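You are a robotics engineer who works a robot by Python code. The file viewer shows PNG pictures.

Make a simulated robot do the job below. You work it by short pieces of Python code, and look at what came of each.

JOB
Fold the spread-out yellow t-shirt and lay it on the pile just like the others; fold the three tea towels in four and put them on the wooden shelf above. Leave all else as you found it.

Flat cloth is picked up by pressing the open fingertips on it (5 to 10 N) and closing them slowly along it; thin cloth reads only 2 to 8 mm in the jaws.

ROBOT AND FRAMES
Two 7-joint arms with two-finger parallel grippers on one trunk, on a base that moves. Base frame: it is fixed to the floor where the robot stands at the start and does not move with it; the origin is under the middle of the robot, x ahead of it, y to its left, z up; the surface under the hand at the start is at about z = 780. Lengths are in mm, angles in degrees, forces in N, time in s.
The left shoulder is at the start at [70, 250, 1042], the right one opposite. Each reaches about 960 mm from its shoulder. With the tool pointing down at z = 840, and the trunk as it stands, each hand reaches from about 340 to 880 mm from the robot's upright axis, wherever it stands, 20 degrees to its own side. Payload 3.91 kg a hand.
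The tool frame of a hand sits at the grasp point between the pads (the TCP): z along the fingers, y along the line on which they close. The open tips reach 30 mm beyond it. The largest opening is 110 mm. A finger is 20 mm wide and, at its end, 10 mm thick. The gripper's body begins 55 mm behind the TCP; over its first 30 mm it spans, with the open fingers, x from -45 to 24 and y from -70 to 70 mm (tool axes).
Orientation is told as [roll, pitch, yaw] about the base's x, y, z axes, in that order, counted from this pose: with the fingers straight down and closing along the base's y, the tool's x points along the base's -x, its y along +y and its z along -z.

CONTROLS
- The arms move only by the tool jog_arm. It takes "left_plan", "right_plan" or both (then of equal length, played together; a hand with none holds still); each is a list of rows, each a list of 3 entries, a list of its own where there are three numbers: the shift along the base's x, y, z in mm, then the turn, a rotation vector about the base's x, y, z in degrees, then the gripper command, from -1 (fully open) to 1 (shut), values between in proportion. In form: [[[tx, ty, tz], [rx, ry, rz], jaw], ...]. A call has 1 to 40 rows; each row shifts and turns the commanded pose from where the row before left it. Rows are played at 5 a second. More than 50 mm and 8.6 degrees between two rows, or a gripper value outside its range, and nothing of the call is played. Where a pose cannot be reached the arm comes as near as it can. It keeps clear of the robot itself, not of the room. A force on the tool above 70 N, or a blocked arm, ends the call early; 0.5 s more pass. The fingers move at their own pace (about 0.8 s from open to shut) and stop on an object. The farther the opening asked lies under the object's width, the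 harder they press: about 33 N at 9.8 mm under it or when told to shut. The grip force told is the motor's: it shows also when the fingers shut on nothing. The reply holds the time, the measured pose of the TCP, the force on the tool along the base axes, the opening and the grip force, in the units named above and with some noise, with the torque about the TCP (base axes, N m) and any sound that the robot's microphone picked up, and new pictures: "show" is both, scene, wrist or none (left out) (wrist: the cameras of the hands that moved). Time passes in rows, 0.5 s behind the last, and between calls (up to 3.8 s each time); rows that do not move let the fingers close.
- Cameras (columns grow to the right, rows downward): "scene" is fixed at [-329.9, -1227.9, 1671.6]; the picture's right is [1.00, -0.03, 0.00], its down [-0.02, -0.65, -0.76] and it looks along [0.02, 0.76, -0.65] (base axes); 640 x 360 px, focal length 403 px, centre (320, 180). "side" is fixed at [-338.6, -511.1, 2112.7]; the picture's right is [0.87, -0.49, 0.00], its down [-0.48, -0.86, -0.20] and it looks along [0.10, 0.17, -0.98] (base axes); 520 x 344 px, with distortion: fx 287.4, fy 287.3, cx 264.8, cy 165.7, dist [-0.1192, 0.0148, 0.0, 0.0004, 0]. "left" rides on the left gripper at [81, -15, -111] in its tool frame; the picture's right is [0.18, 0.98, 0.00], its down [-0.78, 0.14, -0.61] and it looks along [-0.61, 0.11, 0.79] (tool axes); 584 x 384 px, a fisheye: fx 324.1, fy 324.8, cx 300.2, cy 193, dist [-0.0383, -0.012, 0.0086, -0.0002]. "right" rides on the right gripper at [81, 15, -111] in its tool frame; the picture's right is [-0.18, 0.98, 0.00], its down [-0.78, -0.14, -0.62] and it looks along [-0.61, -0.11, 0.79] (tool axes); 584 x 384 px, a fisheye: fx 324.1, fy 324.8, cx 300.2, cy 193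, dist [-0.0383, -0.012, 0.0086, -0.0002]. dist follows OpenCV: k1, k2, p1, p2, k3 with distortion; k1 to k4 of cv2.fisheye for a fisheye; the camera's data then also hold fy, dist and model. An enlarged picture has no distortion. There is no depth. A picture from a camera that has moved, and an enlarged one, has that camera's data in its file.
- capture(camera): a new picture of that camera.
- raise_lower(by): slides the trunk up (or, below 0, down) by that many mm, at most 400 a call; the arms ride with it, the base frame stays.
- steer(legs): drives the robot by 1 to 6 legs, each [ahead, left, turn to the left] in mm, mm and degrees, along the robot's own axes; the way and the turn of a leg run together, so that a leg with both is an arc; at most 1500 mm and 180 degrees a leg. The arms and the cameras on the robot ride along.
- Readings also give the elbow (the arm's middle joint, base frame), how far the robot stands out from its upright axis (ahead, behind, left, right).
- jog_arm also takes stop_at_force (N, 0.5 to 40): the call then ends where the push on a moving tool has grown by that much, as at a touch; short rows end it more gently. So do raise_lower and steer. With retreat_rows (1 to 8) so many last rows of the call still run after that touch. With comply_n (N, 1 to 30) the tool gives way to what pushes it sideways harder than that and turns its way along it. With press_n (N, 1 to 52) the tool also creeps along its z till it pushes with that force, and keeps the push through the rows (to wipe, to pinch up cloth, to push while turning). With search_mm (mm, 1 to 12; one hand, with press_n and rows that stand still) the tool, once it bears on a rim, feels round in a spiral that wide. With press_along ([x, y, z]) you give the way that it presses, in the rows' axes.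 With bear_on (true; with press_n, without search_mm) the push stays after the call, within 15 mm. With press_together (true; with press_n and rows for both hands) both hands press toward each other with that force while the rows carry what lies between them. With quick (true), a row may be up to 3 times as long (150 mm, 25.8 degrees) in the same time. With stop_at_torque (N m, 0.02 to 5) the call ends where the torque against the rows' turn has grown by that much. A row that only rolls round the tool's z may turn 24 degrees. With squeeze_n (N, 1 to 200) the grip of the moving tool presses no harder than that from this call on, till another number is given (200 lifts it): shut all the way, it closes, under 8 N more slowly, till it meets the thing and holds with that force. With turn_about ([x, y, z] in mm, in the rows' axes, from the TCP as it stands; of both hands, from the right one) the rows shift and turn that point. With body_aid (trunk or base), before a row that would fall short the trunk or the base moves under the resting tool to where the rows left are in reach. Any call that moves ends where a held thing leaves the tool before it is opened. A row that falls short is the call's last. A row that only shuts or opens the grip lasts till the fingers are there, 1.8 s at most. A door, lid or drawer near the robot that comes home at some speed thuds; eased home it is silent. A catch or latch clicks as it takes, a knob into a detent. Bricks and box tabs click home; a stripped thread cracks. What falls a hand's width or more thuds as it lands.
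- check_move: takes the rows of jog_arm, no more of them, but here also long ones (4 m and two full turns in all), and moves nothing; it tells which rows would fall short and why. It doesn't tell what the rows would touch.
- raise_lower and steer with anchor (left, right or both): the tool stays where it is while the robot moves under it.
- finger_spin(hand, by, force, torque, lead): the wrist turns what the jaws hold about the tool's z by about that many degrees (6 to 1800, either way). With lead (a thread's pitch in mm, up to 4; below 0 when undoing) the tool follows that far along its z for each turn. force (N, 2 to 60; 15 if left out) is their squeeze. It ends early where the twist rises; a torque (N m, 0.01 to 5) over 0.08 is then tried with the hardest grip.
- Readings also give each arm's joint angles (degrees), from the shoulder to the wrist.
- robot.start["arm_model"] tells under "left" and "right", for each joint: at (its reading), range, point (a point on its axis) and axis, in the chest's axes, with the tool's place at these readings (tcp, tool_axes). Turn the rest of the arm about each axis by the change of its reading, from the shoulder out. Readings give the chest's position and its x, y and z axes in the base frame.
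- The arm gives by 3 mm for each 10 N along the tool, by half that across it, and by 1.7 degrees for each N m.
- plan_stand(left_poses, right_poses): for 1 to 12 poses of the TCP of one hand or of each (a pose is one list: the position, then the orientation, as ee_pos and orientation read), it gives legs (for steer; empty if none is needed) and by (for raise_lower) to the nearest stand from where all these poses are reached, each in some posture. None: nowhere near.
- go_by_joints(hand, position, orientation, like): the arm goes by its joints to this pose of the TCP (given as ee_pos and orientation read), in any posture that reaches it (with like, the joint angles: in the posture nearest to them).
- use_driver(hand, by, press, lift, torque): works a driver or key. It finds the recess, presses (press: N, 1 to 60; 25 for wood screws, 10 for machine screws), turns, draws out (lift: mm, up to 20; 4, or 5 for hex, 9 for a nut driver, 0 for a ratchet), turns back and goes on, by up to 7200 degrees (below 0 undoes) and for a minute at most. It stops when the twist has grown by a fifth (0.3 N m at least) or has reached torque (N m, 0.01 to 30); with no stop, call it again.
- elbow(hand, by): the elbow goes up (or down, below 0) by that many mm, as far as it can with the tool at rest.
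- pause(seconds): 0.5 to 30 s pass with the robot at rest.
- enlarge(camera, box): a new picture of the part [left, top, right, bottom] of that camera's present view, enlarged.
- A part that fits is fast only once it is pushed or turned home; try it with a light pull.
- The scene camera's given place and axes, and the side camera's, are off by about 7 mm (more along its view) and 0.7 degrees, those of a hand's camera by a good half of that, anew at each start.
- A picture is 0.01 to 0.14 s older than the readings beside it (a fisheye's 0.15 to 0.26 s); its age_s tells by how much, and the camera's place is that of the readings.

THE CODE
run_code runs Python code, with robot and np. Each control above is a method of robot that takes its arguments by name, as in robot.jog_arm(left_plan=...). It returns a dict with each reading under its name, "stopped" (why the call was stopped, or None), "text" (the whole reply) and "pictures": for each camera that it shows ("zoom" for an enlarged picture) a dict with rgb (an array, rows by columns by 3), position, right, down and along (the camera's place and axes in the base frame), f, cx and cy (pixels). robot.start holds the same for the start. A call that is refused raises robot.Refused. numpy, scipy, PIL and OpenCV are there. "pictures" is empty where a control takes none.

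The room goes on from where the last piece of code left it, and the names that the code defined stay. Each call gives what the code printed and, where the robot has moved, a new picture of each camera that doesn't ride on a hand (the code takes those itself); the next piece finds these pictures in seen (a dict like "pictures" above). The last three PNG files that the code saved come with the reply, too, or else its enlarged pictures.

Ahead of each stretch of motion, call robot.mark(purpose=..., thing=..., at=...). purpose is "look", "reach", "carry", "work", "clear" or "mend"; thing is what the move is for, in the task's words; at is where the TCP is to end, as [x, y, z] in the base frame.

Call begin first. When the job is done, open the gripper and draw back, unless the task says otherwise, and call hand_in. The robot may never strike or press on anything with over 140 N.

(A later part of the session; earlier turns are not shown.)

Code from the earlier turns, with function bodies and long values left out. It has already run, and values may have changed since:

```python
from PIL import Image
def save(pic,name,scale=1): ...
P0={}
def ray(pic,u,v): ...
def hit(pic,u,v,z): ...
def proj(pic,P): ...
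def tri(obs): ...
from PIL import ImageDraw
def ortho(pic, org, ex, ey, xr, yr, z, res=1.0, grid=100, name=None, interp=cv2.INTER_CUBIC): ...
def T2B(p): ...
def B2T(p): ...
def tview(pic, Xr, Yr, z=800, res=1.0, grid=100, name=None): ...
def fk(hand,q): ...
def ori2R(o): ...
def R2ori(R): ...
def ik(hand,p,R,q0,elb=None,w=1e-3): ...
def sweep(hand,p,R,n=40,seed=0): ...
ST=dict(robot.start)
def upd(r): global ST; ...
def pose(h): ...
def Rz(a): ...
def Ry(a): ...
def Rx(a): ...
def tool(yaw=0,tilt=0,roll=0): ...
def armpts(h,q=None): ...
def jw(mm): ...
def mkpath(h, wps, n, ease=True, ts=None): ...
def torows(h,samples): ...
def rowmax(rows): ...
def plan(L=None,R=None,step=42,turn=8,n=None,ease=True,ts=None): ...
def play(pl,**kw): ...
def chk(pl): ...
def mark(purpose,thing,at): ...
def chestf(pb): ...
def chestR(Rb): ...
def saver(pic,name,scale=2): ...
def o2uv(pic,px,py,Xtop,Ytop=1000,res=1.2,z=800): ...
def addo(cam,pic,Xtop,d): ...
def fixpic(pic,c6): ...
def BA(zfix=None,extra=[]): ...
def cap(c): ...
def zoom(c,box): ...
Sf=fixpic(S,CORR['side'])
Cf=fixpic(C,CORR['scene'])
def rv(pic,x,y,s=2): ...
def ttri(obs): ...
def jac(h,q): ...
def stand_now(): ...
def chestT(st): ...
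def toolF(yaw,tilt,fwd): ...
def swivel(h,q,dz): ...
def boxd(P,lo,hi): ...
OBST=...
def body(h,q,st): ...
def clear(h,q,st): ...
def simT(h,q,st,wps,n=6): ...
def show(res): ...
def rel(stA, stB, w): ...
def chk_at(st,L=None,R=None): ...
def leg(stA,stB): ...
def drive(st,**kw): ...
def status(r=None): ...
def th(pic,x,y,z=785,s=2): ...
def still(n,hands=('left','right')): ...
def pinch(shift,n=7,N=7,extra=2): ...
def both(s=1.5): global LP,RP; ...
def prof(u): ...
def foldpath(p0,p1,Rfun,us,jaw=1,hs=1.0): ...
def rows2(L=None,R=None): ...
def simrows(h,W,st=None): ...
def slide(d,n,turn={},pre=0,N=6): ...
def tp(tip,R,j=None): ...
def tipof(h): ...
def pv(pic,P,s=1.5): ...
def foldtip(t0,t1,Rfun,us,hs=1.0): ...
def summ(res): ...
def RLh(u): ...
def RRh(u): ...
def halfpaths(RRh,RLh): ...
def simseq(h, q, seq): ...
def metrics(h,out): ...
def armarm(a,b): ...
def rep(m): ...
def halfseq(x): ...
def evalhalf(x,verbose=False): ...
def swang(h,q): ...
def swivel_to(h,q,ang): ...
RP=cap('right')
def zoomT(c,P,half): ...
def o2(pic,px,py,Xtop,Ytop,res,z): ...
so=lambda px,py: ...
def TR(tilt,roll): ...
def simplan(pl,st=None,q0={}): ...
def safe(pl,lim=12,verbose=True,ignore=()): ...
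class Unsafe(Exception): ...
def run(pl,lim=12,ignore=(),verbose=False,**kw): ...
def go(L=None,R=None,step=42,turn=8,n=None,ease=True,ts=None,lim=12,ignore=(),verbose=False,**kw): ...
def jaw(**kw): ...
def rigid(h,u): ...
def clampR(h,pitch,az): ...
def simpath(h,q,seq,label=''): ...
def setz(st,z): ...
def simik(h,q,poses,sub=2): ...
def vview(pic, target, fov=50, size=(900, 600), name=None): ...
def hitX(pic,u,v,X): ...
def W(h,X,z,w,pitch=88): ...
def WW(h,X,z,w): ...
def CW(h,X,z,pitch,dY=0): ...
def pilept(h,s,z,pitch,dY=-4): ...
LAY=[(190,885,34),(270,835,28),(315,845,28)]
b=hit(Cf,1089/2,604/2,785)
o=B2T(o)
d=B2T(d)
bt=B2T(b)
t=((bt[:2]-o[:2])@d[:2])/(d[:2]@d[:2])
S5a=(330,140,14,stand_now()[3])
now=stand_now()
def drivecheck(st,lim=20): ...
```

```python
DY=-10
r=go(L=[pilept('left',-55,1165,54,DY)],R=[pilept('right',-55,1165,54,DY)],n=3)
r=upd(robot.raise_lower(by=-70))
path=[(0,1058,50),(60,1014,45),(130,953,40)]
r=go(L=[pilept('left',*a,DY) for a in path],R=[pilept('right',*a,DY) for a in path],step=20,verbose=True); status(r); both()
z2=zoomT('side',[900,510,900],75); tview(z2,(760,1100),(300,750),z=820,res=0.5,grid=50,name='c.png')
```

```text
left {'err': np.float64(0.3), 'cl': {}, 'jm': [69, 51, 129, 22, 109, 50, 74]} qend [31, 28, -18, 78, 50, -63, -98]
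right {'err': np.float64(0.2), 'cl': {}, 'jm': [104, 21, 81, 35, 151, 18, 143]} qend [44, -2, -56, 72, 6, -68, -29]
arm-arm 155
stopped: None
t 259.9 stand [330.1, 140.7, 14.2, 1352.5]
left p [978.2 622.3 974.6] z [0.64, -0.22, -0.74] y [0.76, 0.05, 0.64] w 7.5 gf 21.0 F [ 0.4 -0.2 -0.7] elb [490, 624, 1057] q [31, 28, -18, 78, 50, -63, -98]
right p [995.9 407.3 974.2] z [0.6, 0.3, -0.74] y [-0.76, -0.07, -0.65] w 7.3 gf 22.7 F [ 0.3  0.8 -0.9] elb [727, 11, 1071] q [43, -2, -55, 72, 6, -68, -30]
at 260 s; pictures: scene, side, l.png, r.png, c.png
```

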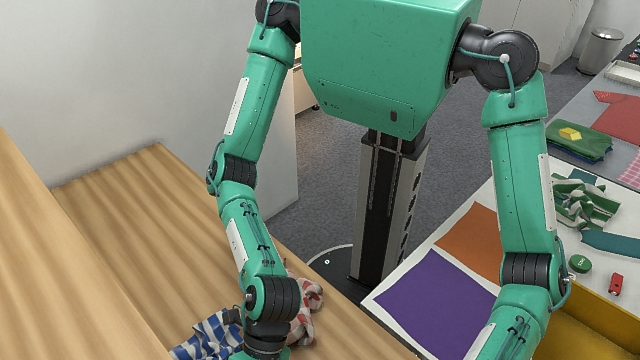

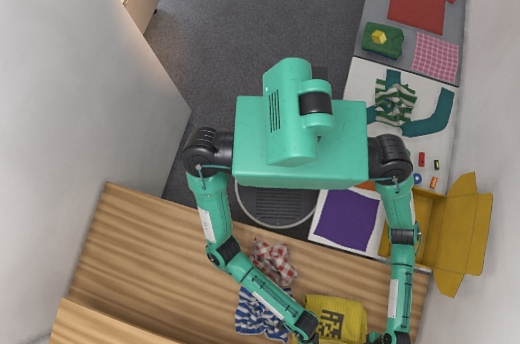

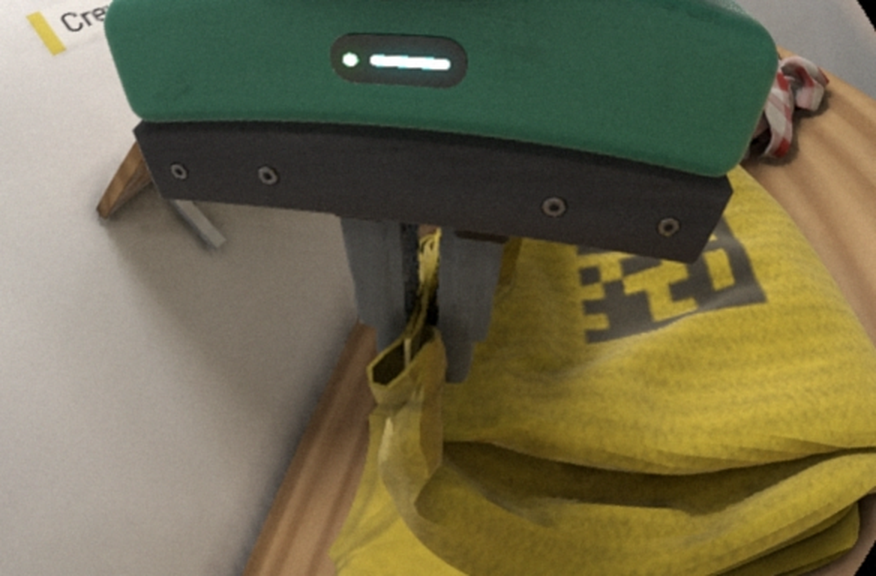

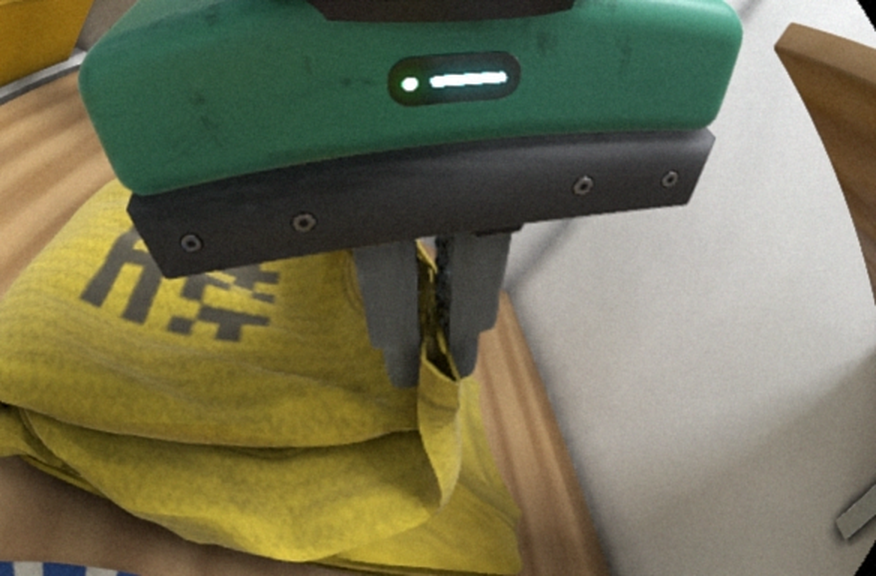

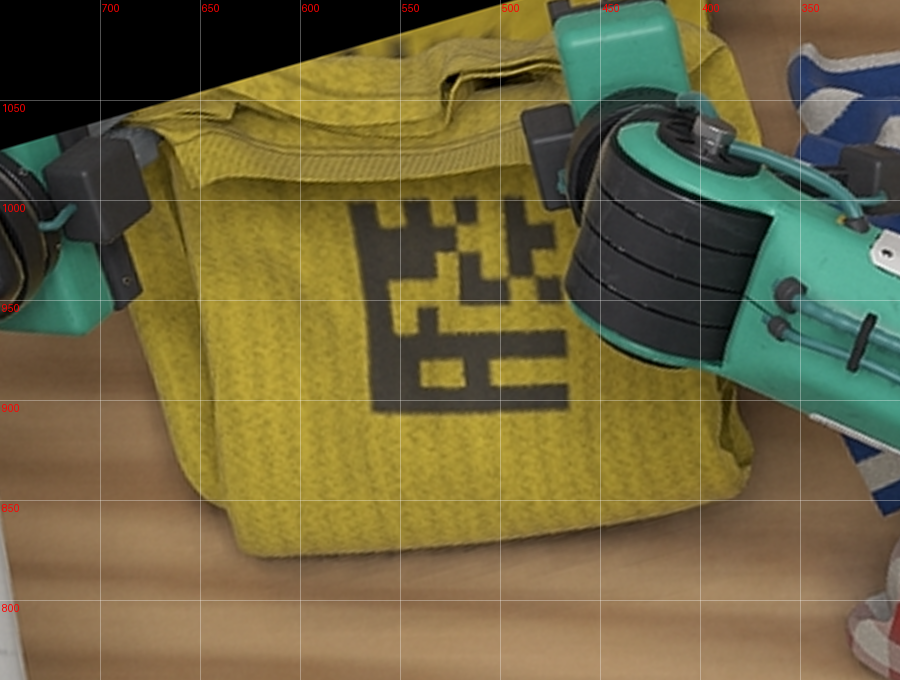

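```python
now=stand_now(); S5b=(520,165,18,now[3]); ok=True
for h in('left','right'):
    m=simpath(h,ST[h+'_joint angles'],[(now,)+pose(h),(S5b,)+pose(h)],'anch'); ok&=min(v for k,v in m['cl'].items() if k!='chest')>20 and m['cl']['chest']>15 and m['jm'].min()>8
    simpath(h,m['q'],[(S5b,)+pose(h)]+[(S5b,)+pilept(h,*a,DY)[:2] for a in[(205,900,34),(275,842,28),(320,850,28)]],'lay')
print(ok)
if ok:
    r=drive(S5b,anchor='both'); status(r)
    path=[(205,905,34),(265,850,29)]
    r=go(L=[pilept('left',*a,DY) for a in path],R=[pilept('right',*a,DY) for a in path],step=20,verbose=True,ignore=('pile',)); status(r); both()
    z2=zoomT('side',[900,510,900],75); tview(z2,(760,1100),(300,750),z=820,res=0.5,grid=50,name='c.png')
```

```text
anch left {'err': np.float64(0.3), 'cl': {'box': 43}, 'jm': [73, 53, 130, 35, 113, 50, 76]} [7, 37, -12, 109, 51, -64, -90] sw 44
lay left {'err': np.float64(0.0), 'cl': {'box': 38}, 'jm': [80, 41, 122, 44, 114, 49, 68]} [39, 18, -25, 56, 48, -63, -104] sw 32
anch right {'err': np.float64(0.2), 'cl': {}, 'jm': [94, 24, 85, 41, 157, 28, 145]} [28, 4, -62, 103, -7, -87, -19] sw 30
lay right {'err': np.float64(0.3), 'cl': {'shelf': 16, 'brL': 9}, 'jm': [96, 23, 88, 48, 148, 34, 139]} [41, 0, -52, 61, 16, -62, -33] sw 36
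True
stopped: None
t 264.6 stand [518.0, 164.0, 18.2, 1352.9]
left p [976.2 624.  975. ] z [0.63, -0.21, -0.74] y [0.77, 0.05, 0.64] w 7.5 gf 21.4 F [ 0.6  0.  -0.9] elb [493, 667, 1035] q [7, 37, -11, 109, 50, -65, -90]
right p [994.3 409.  975.2] z [0.6, 0.31, -0.74] y [-0.76, -0.08, -0.65] w 7.2 gf 22.6 F [-0.1  0.6 -0.5] elb [858, -6, 1005] q [28, 5, -63, 103, -7, -87, -19]
left {'err': np.float64(0.3), 'cl': {'box': 38}, 'jm': [74, 46, 124, 35, 114, 48, 73]} qend [30, 23, -23, 71, 48, -65, -99]
right {'err': np.float64(0.2), 'cl': {'shelf': 14, 'brL': 36}, 'jm': [94, 26, 84, 41, 153, 29, 144]} qend [36, 3, -54, 73, 11, -66, -28]
arm-arm 156
stopped: None
t 267.9 stand [517.9, 164.0, 18.2, 1352.5]
left p [1118.2  632.4  875.1] z [0.49, -0.22, -0.84] y [0.87, 0.06, 0.49] w 7.6 gf 22.2 F [-0.1  0.1  0.5] elb [655, 627, 1040] q [30, 23, -24, 71, 48, -64, -99]
right p [1134.6  417.8  875.6] z [0.45, 0.3, -0.84] y [-0.87, -0.08, -0.49] w 7.3 gf 22.7 F [-1.   1.   1.3] elb [896, 21, 1033] q [35, 3, -54, 73, 10, -66, -28]
at 268 s; pictures: scene, side, l.png, r.png, c.png
```

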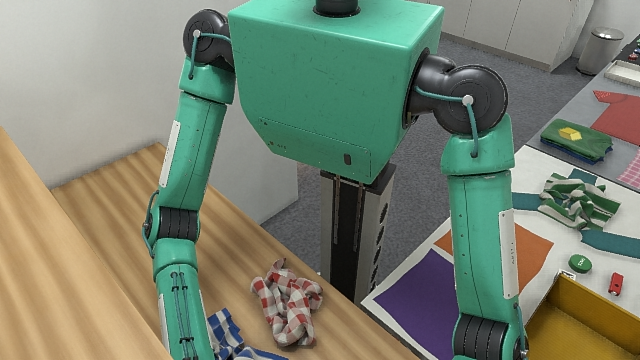

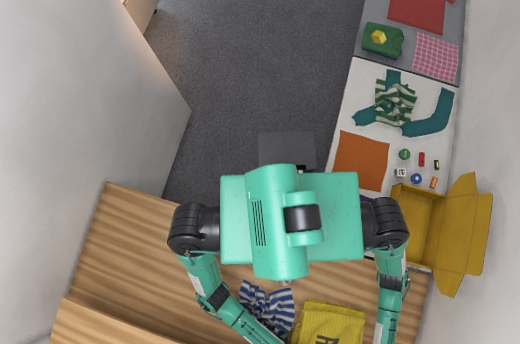

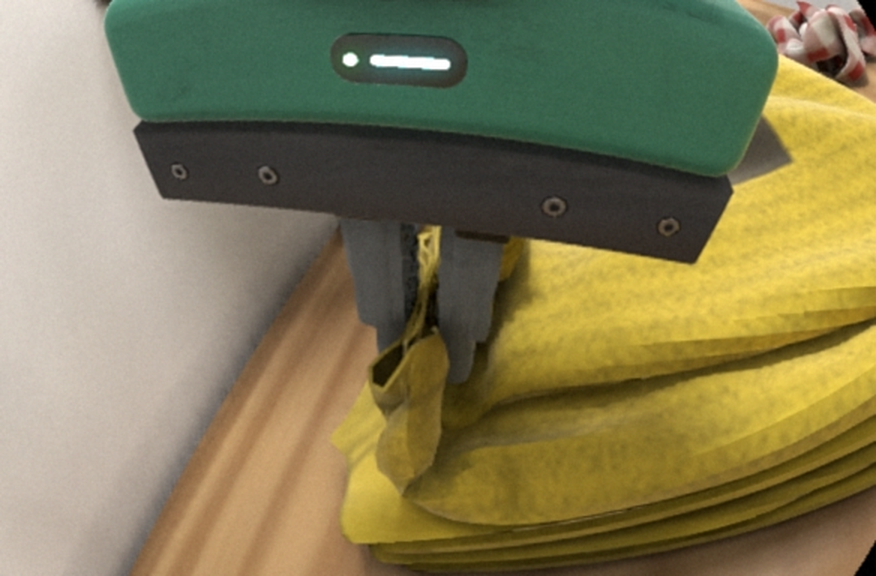

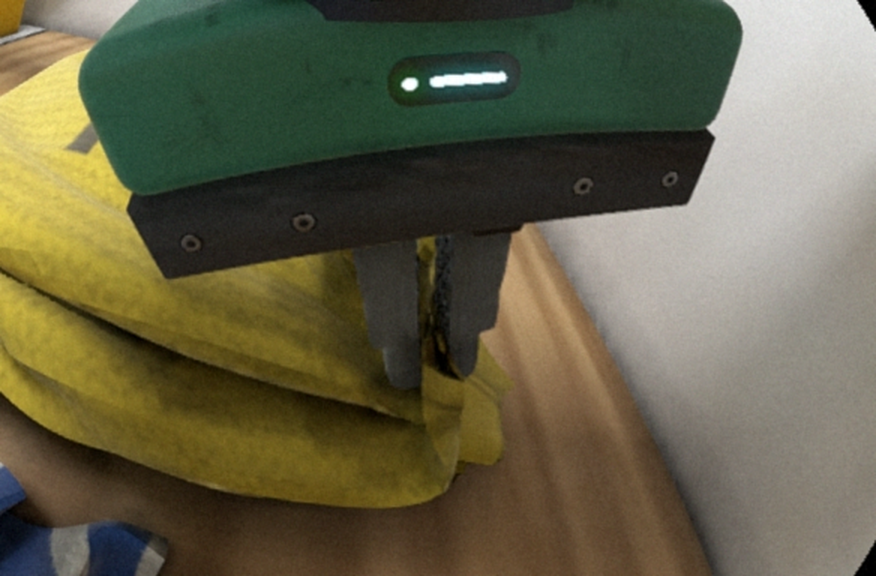

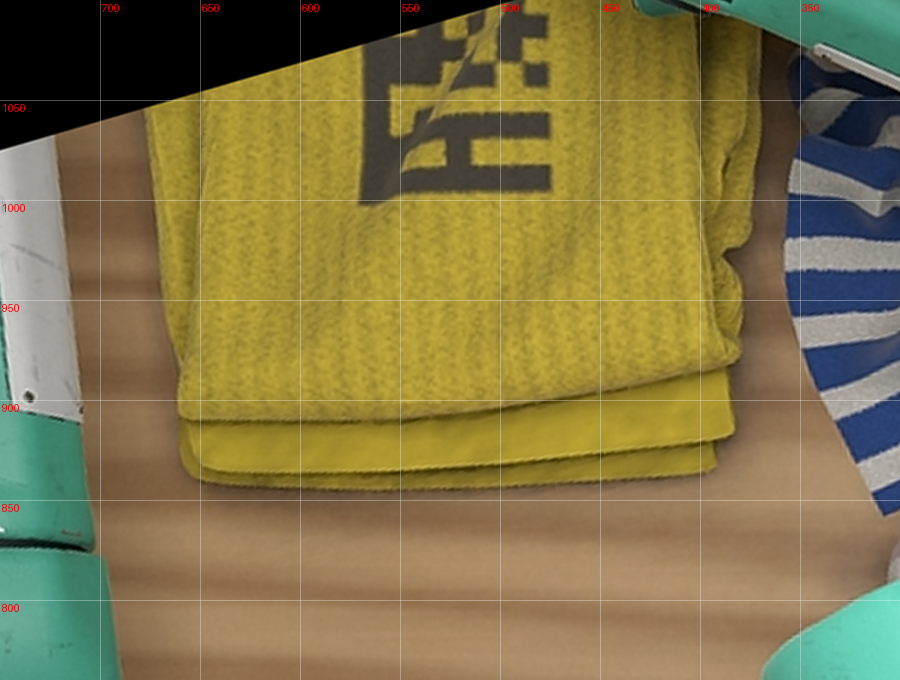

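```python
mark('clear','yellow t-shirt',[1000,420,950])
def pj(h,s,z,pitch,w): x=pilept(h,s,z,pitch,DY); return (x[0],x[1],jw(w))
path=[(280,858,33,36),(310,860,36,36),(338,860,38,36)]
pl=plan(L=[pj('left',*a) for a in path],R=[pj('right',*a) for a in path],n=7); print(safe(pl,10,ignore=('pile',)))
r=jaw(left=jw(30),right=jw(30))
r=run(pl,lim=10,ignore=('pile',)); status(r); both()
```

```text
left {'err': np.float64(0.2), 'cl': {}, 'jm': [96, 41, 124, 57, 115, 51, 64]} qend [36, 18, -23, 59, 49, -54, -108]
right {'err': np.float64(0.3), 'cl': {'shelf': 19, 'brL': 19}, 'jm': [101, 24, 92, 61, 154, 49, 144]} qend [40, 1, -54, 63, 6, -57, -28]
arm-arm 156
True
stopped: None
t 270.9 stand [517.9, 164.0, 18.2, 1352.7]
left p [1187.4  639.3  882.7] z [0.61, -0.21, -0.76] y [0.79, 0.05, 0.61] w 36.0 gf 0.0 F [ 0.3  0.2 -0.3] elb [704, 610, 1056] q [36, 18, -23, 58, 50, -54, -108]
right p [1204.   424.6  882.1] z [0.57, 0.3, -0.76] y [-0.79, -0.07, -0.61] w 36.4 gf 0.2 F [ 0.3  0.9 -0.3] elb [917, 39, 1055] q [40, 1, -54, 63, 6, -57, -29]
at 271 s; pictures: scene, side, l.png, r.png
```

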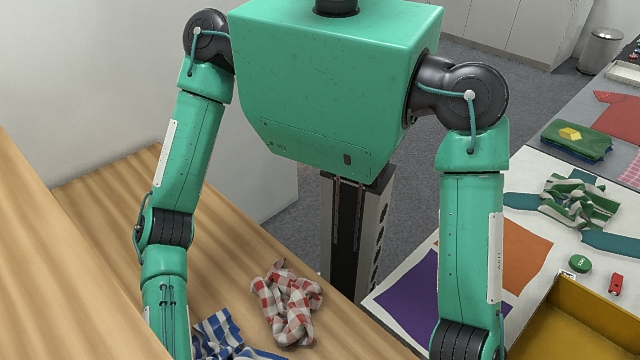

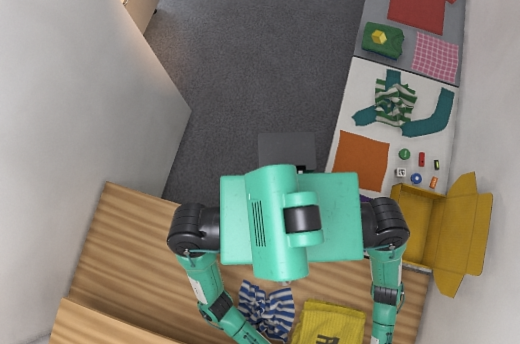

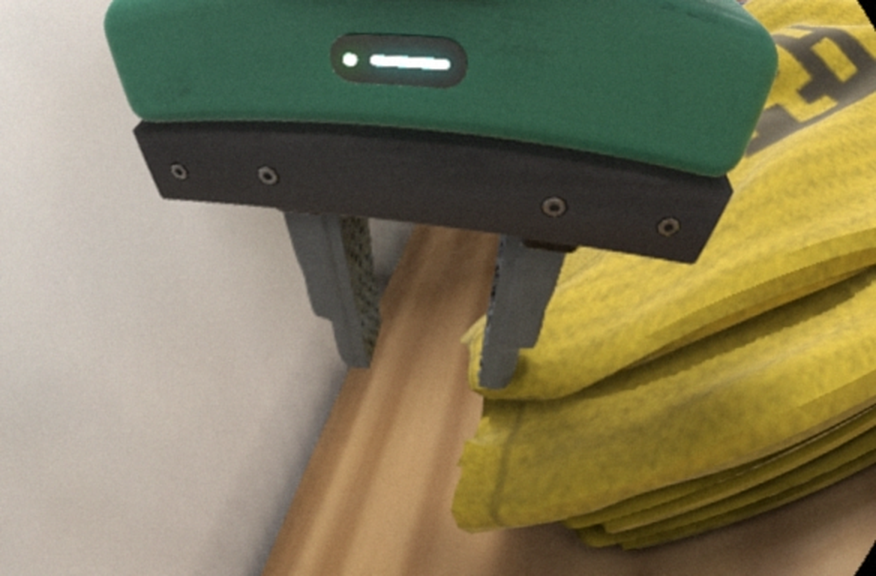

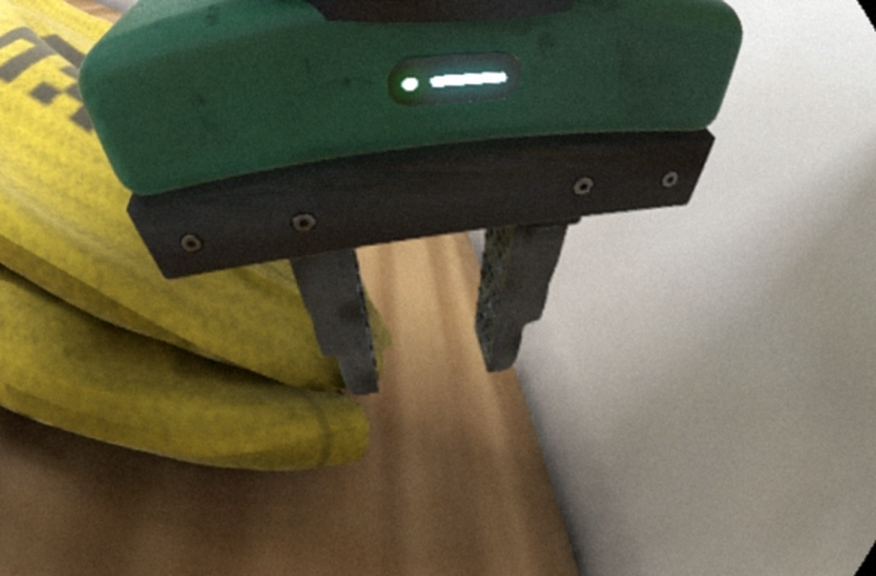

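```python
pL,RL=pose('left'); pR,RR=pose('right')
Lw=[(pL+[-5,0,28],RL),(pL+[-140,-20,50],Rz(20)@RL),([900,540,1040],tool(0,20),jw(30))]
Rw=[pj('right',335,885,46,36),pj('right',190,905,46,36),([900,260,985],tool(20,20),jw(30))]
pl=plan(L=Lw,R=Rw,ts=[.14,.45,1]); print(len(pl['left_plan']),safe(pl,10,ignore=('pile',)))
```

```text
left {'err': np.float64(0.3), 'cl': {'box': 15}, 'jm': [72, 32, 124, 14, 114, 3, 65]} qend [10, 22, -12, 130, 27, -112, 10]
right {'err': np.float64(0.2), 'cl': {'shelf': 17, 'brL': 18, 'chest': 13}, 'jm': [62, 16, 86, 18, 142, 6, 144]} qend [-4, -7, -37, 126, -21, -109, 24]
arm-arm 114
22 True
at 271 s; pictures: scene, side
```

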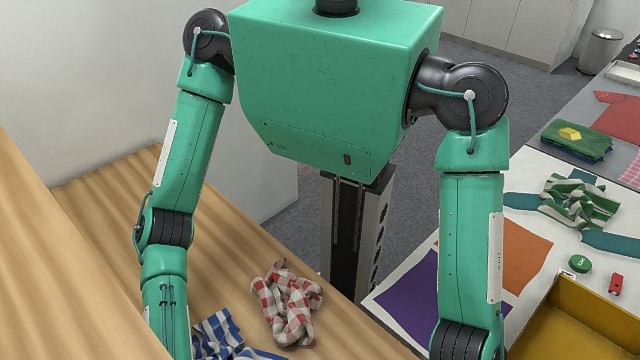

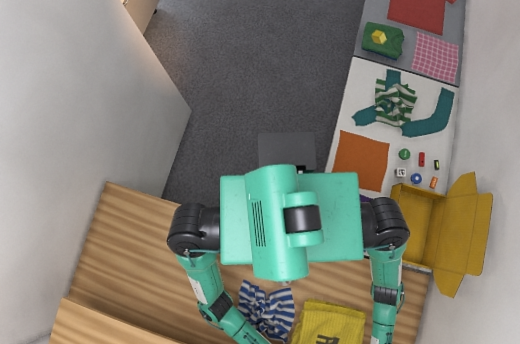

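```python
r=go(L=[pj('left',335,892,42,36)],R=[pj('right',335,888,46,36)],n=3,lim=10,ignore=('pile',),verbose=True)
S6=(290,150,10,stand_now()[3])
if drivecheck(S6,10):
    r=drive(S6); status(r)
    if drivecheck(setz(stand_now(),1470),20):
        r=upd(robot.raise_lower(by=120))
        r=go(L=[([930,470,1060],tool(10,22),jw(28))],R=[([850,150,990],tool(10,15),jw(28))],verbose=True); status(r); both()
```

```text
left {'err': np.float64(0.1), 'cl': {}, 'jm': [100, 42, 124, 59, 114, 61, 65]} qend [34, 20, -22, 66, 50, -54, -106]
right {'err': np.float64(0.2), 'cl': {'shelf': 18, 'brL': 19}, 'jm': [105, 25, 91, 63, 160, 57, 145]} qend [39, 3, -56, 69, -4, -58, -24]
arm-arm 156
drive clearance {'rshelf': 18, 'rbrL': 24}
stopped: None
t 274.3 stand [295.0, 150.8, 9.9, 1352.5]
left p [1015.5  527.1  912.8] z [0.63, -0.3, -0.72] y [0.74, -0.06, 0.67] w 36.0 gf 0.1 F [ 0.8 -0.1 -0.8] elb [521, 577, 1049] q [34, 20, -22, 66, 50, -54, -106]
right p [1001.4  311.9  907.3] z [0.71, 0.22, -0.67] y [-0.69, 0.04, -0.72] w 36.4 gf 0.1 F [-0.   0.6 -0.8] elb [661, -42, 1046] q [38, 3, -56, 69, -4, -57, -24]
drive clearance {'rshelf': 53}
left {'err': np.float64(0.2), 'cl': {'chest': 42}, 'jm': [90, 17, 125, 57, 116, 25, 68]} qend [25, -6, -1, 87, -6, -90, 1]
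right {'err': np.float64(0.2), 'cl': {'chest': 42}, 'jm': [77, 23, 92, 47, 158, 21, 149]} qend [11, 0, -23, 97, -1, -94, 23]
arm-arm 157
stopped: None
t 280.0 stand [295.2, 150.8, 9.9, 1472.2]
left p [ 930.1  469.8 1060. ] z [0.36, 0.06, -0.93] y [-0.17, 0.99, -0.0] w 30.0 gf 0.1 F [-0.1 -0.5 -0.3] elb [511, 405, 1120] q [25, -5, -1, 87, -5, -90, 1]
right p [849.9 148.6 991.1] z [0.26, 0.04, -0.97] y [-0.17, 0.98, -0.0] w 27.4 gf 0.2 F [ 0.7 -0.1  0.4] elb [499, -59, 1084] q [11, 0, -23, 98, -2, -94, 23]
at 280 s; pictures: scene, side, l.png, r.png
```

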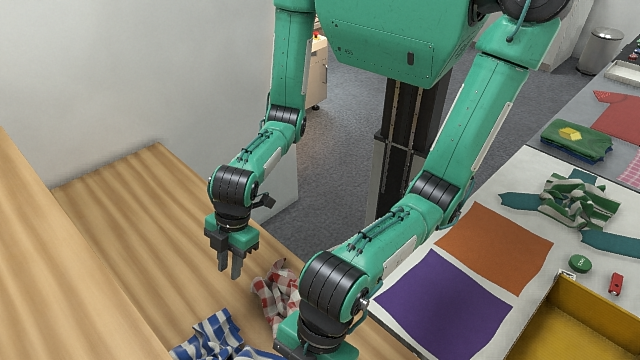

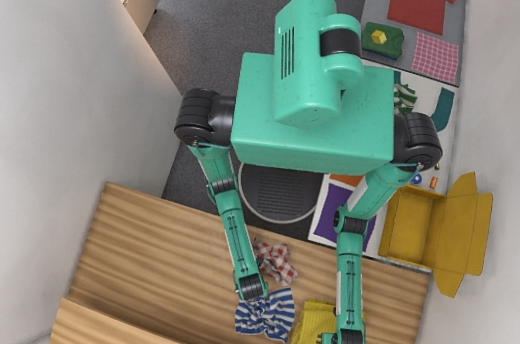

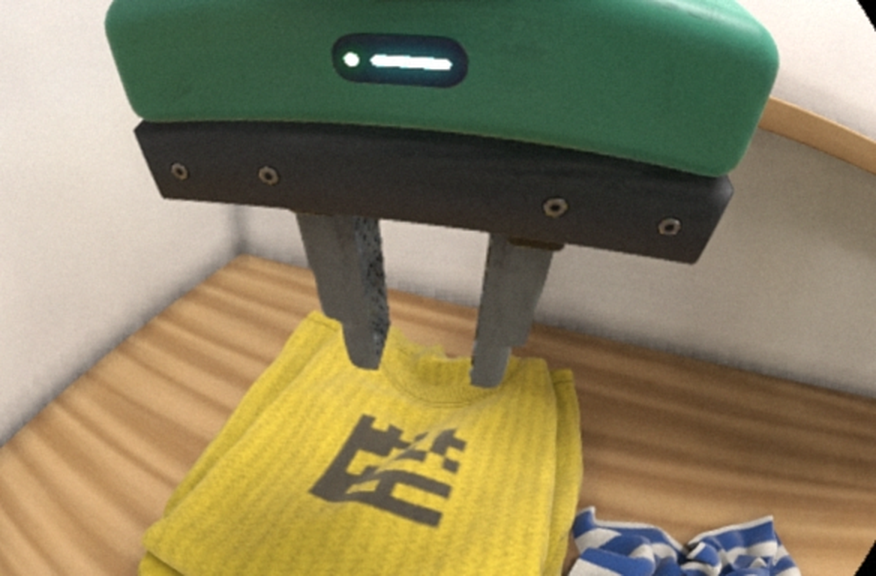

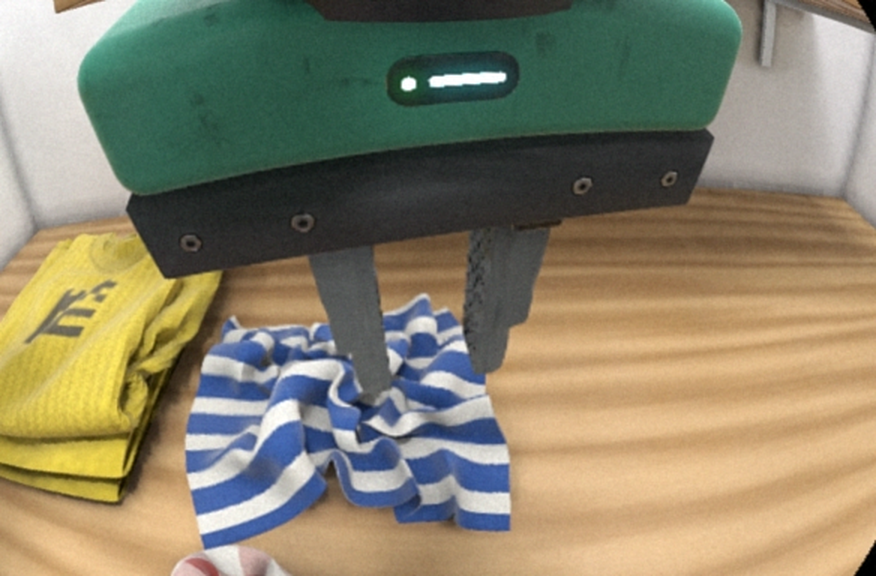

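```python
zl=zoom('left',[170,0,500,190]); im=tview(zl,(820,1300),(330,730),z=835,res=0.55,grid=None)
d=ImageDraw.Draw(im); P=[(883,382),(868,650),(1188,680),(1203,408),(883,382)]; d.line([((730-y)/0.55,(1300-x)/0.55) for x,y in P],fill=(255,0,0),width=1); im.save('a.png')
zr=zoom('right',[420,40,584,240]); VR=vview(zr,[1030,480,815],50,name='b.png')
z2=zoomT('side',[850,200,790],70); tview(z2,(620,1130),(50,400),z=790,res=0.55,grid=50,name='c.png')
print('print corner',ttri([rv(LP,310,491,1.5),rv(RP,26,338,1.5)]),ttri([rv(LP,439,527,1.5),rv(RP,77,336,1.5)]))
print('A',th(RP,510,530,785,1.5),'B',th(RP,205,549,785,1.5))
```

```text
print corner (array([982.7, 558.1, 848.8]), array([3.9, 3.9])) (array([982.9, 465.7, 856.7]), array([1., 1.]))
A [870.2 105.8 785. ] B [845.2 310.5 785. ]
at 280 s; pictures: a.png, b.png, c.png
```

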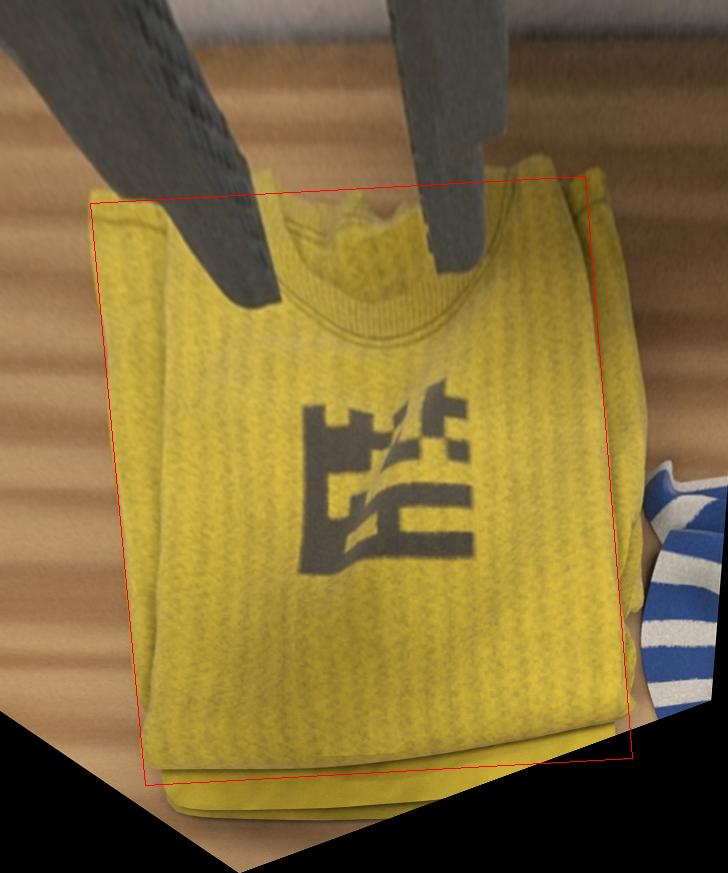

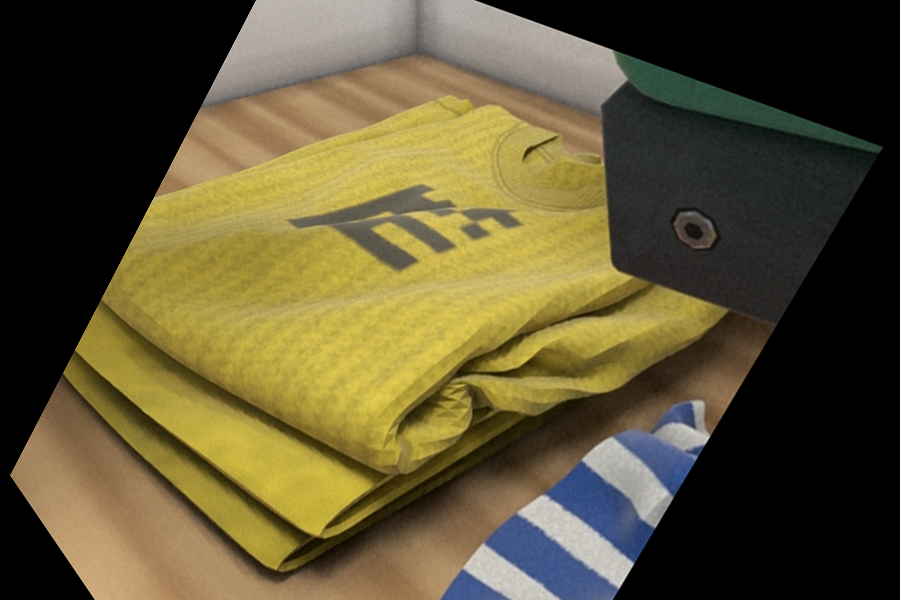

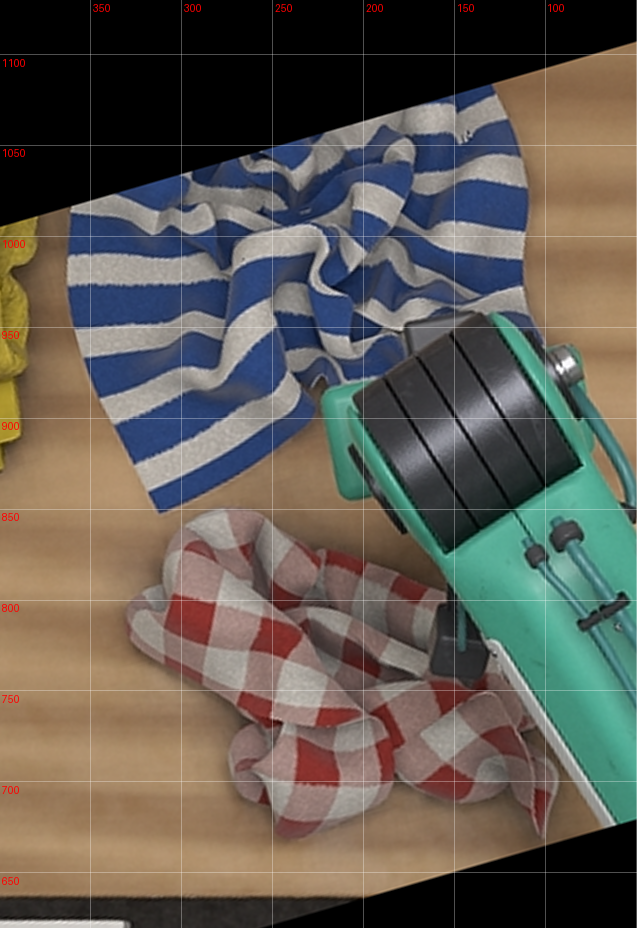

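```python
mark('reach','blue striped tea towel',[887,123,815])
r=go(L=[tp([880,330,930],tool(-10,12),jw(27)),tp([872,305,830],tool(-18,10),jw(27))],R=[tp([888,123,830],tool(44,12),jw(27))],verbose=True); status(r); both()
```

```text
left {'err': np.float64(0.2), 'cl': {'chest': 6}, 'jm': [82, 13, 133, 55, 158, 23, 161]} qend [18, -9, -14, 65, -2, -75, -11]
right {'err': np.float64(0.2), 'cl': {'chest': 42}, 'jm': [77, 23, 119, 47, 147, 22, 150]} qend [16, 8, -28, 74, 17, -73, -11]
arm-arm 71
stopped: None
t 283.1 stand [295.2, 150.8, 9.9, 1472.1]
left p [866.5 306.6 860.2] z [0.17, -0.05, -0.98] y [0.31, 0.95, 0.0] w 26.9 gf 0.0 F [ 0.   0.  -0.2] elb [469, 377, 1102] q [18, -8, -18, 66, 0, -75, -9]
right p [883.3 119.4 859.6] z [0.15, 0.15, -0.98] y [-0.69, 0.72, 0.01] w 27.4 gf 0.1 F [ 0.6 -0.6 -0.1] elb [543, -107, 1097] q [16, 8, -28, 74, 17, -73, -11]
at 283 s; pictures: scene, side, l.png, r.png
```

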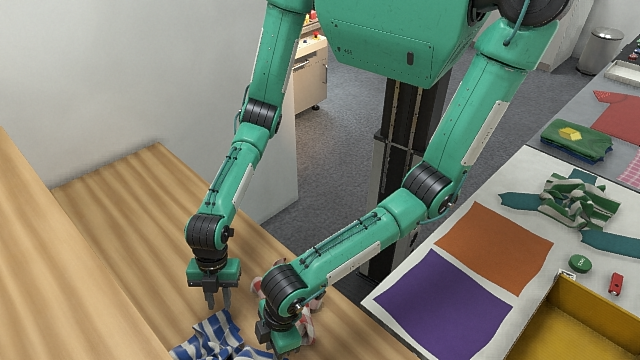

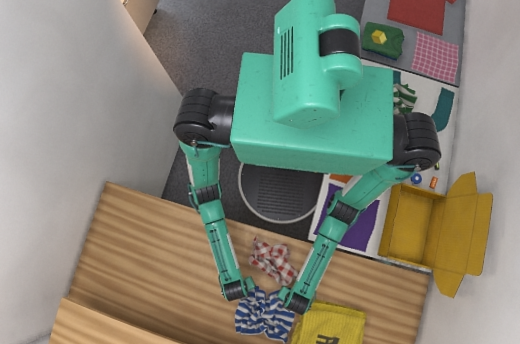

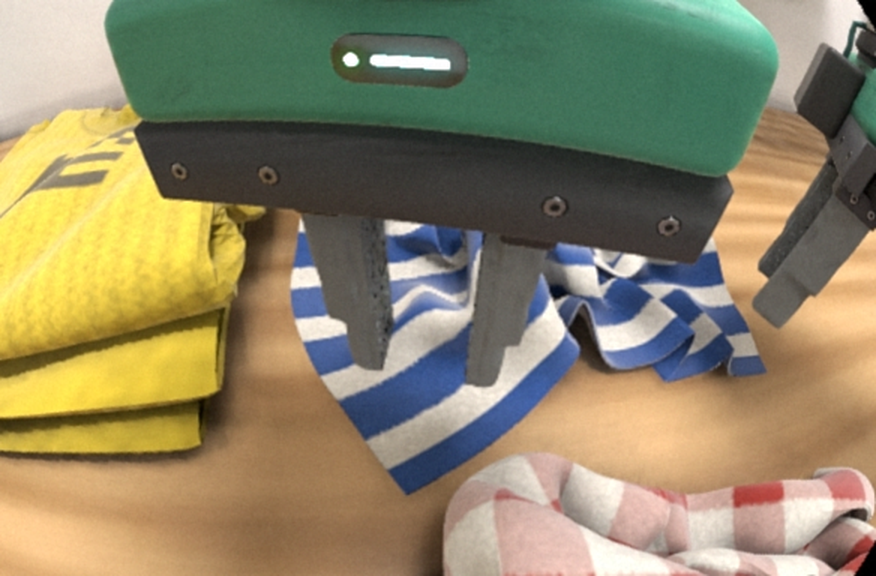

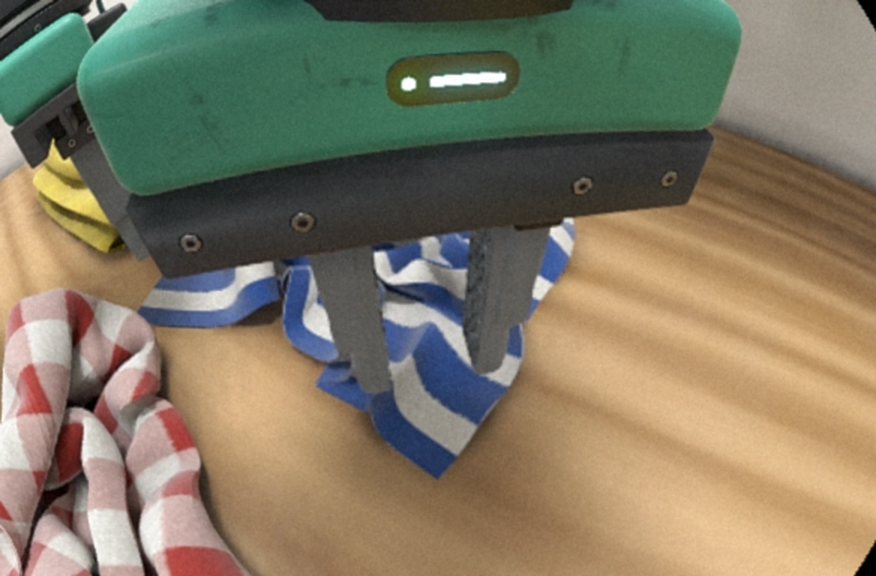

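```python
print(stand_now(), tipof('left'), tipof('right'))
print('B',th(LP,409,493,782,1.5),'A',th(RP,439,477,786,1.5))
both()
```

```text
(np.float64(295.17636165533446), np.float64(150.76778674477904), 9.900000000000006, 1472.1) [871.6 305.1 830.7] [887.7 123.9 830.3]
B [842.  315.4 782. ] A [870.6 108.8 786. ]
at 283 s; pictures: l.png, r.png
```

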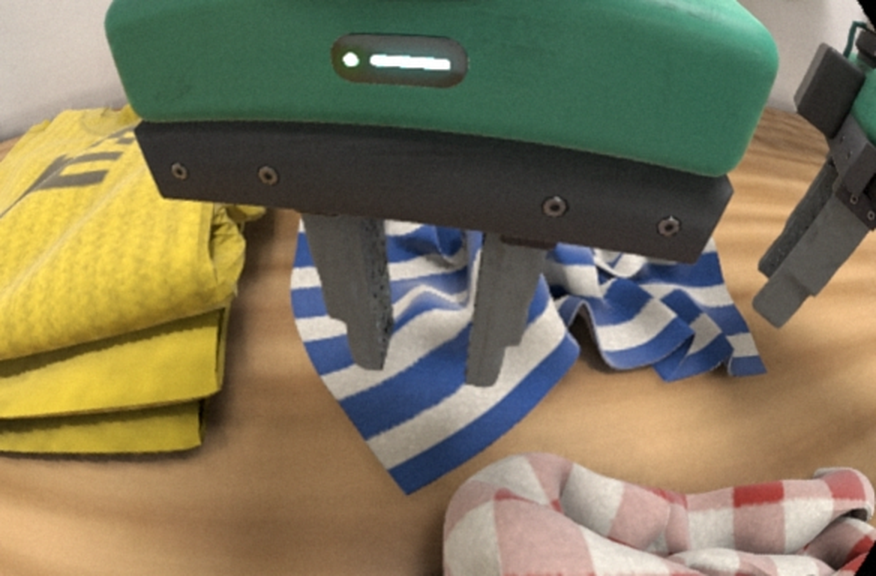

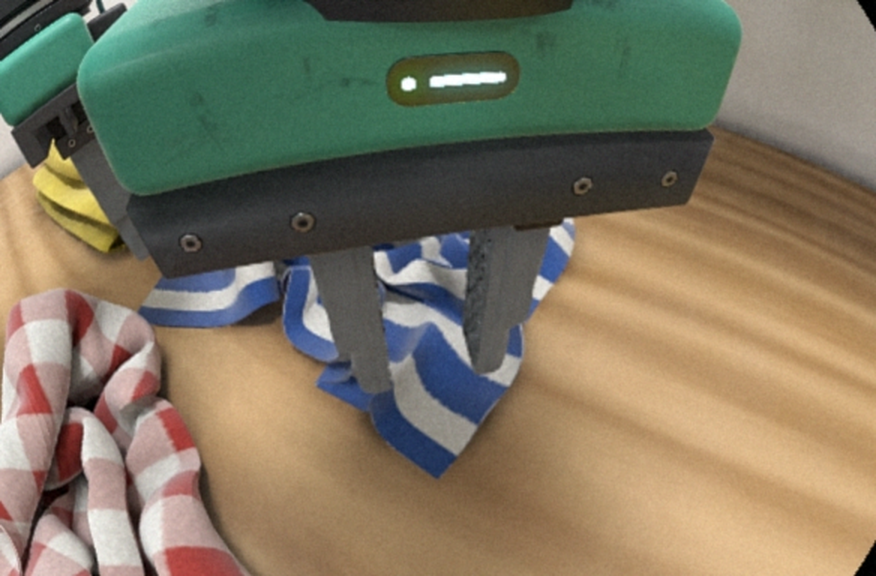

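```python
a=tview(LP,(780,980),(220,420),782,0.4,20)
b=tview(RP,(800,1000),(20,220),785,0.4,20)
im=Image.new('RGB',(1000,500)); im.paste(a,(0,0)); im.paste(b,(500,0)); im.save('a.png')
S=cap('scene'); C=cap('side')
Image.fromarray(np.asarray(S['rgb']).astype(np.uint8)).resize((1280,720)).save('s.png')
Image.fromarray(np.asarray(C['rgb']).astype(np.uint8)).resize((1040,688)).save('c.png')
print(OBST)
```

```text
{'shelf': ([1060, -475, 1115], [1400, 440, 1137]), 'wall': ([-100, -900, 0], [1400, -668, 2500]), 'back': ([1385, -900, 0], [1500, 1000, 2500]), 'table': ([638, -668, 755], [1400, 930, 783]), 'white': ([-330, 327, 750], [625, 930, 790]), 'lwall': ([-1000, 930, 0], [1400, 1100, 2500]), 'brR': ([1115, -378, 1098], [1400, -352, 1117]), 'brL': ([1115, 312, 1098], [1400, 338, 1117]), 'pile': ([865, 380, 783], [1205, 680, 811]), 'box': ([303, 648, 780], [603, 870, 903]), 'lid': ([200, 825, 900], [700, 930, 1190])}
at 283 s; pictures: a.png, s.png, c.png
```

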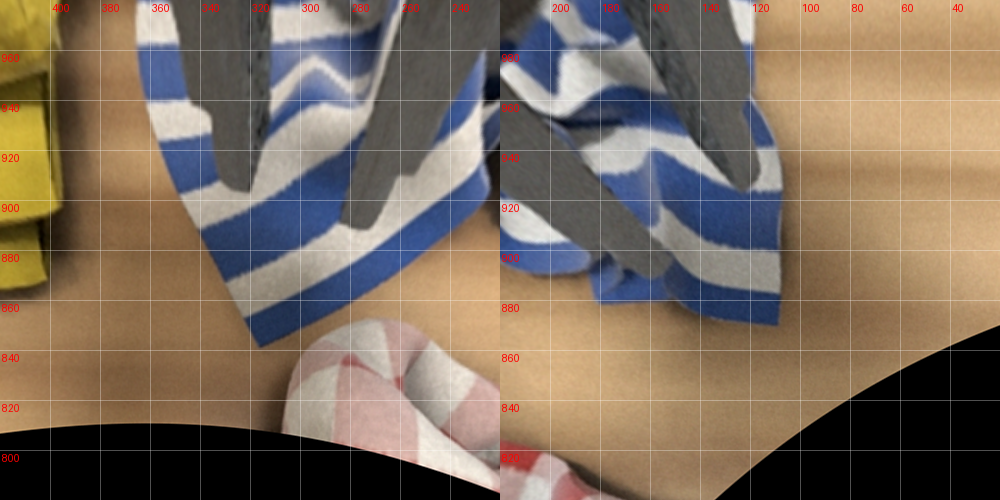

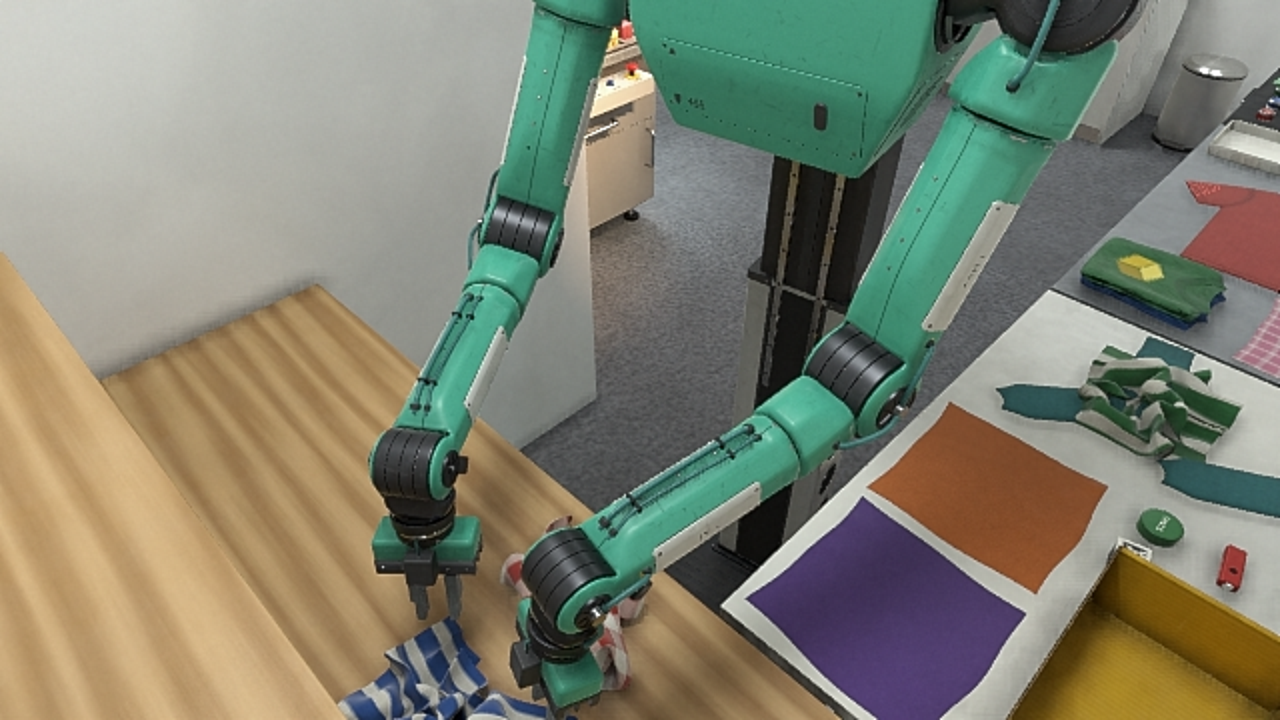

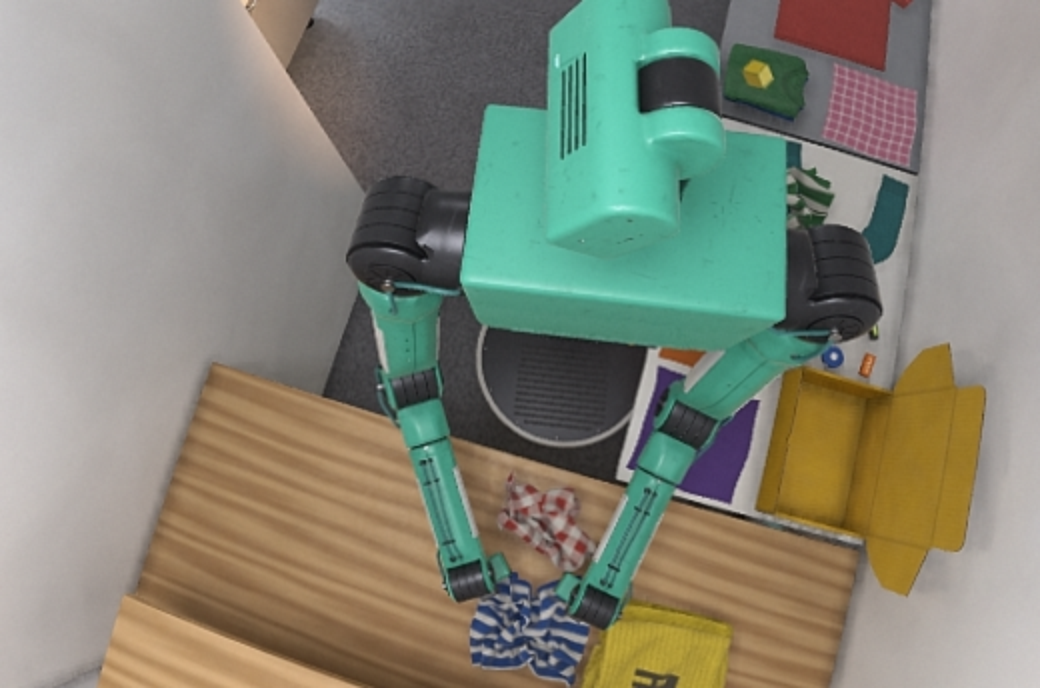

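```python
print(P0.keys())
Image.fromarray(np.asarray(P0['scene']['rgb']).astype(np.uint8)).resize((1280,720),Image.LANCZOS).save('s.png')
Image.fromarray(np.asarray(P0['side']['rgb']).astype(np.uint8)).resize((1300,860),Image.LANCZOS).save('c.png')
z=zoom('scene',[480,110,640,270]); save(z,'z.png')
```

```text
dict_keys(['scene', 'side', 'left', 'right'])
at 283 s; pictures: s.png, c.png, z.png
```

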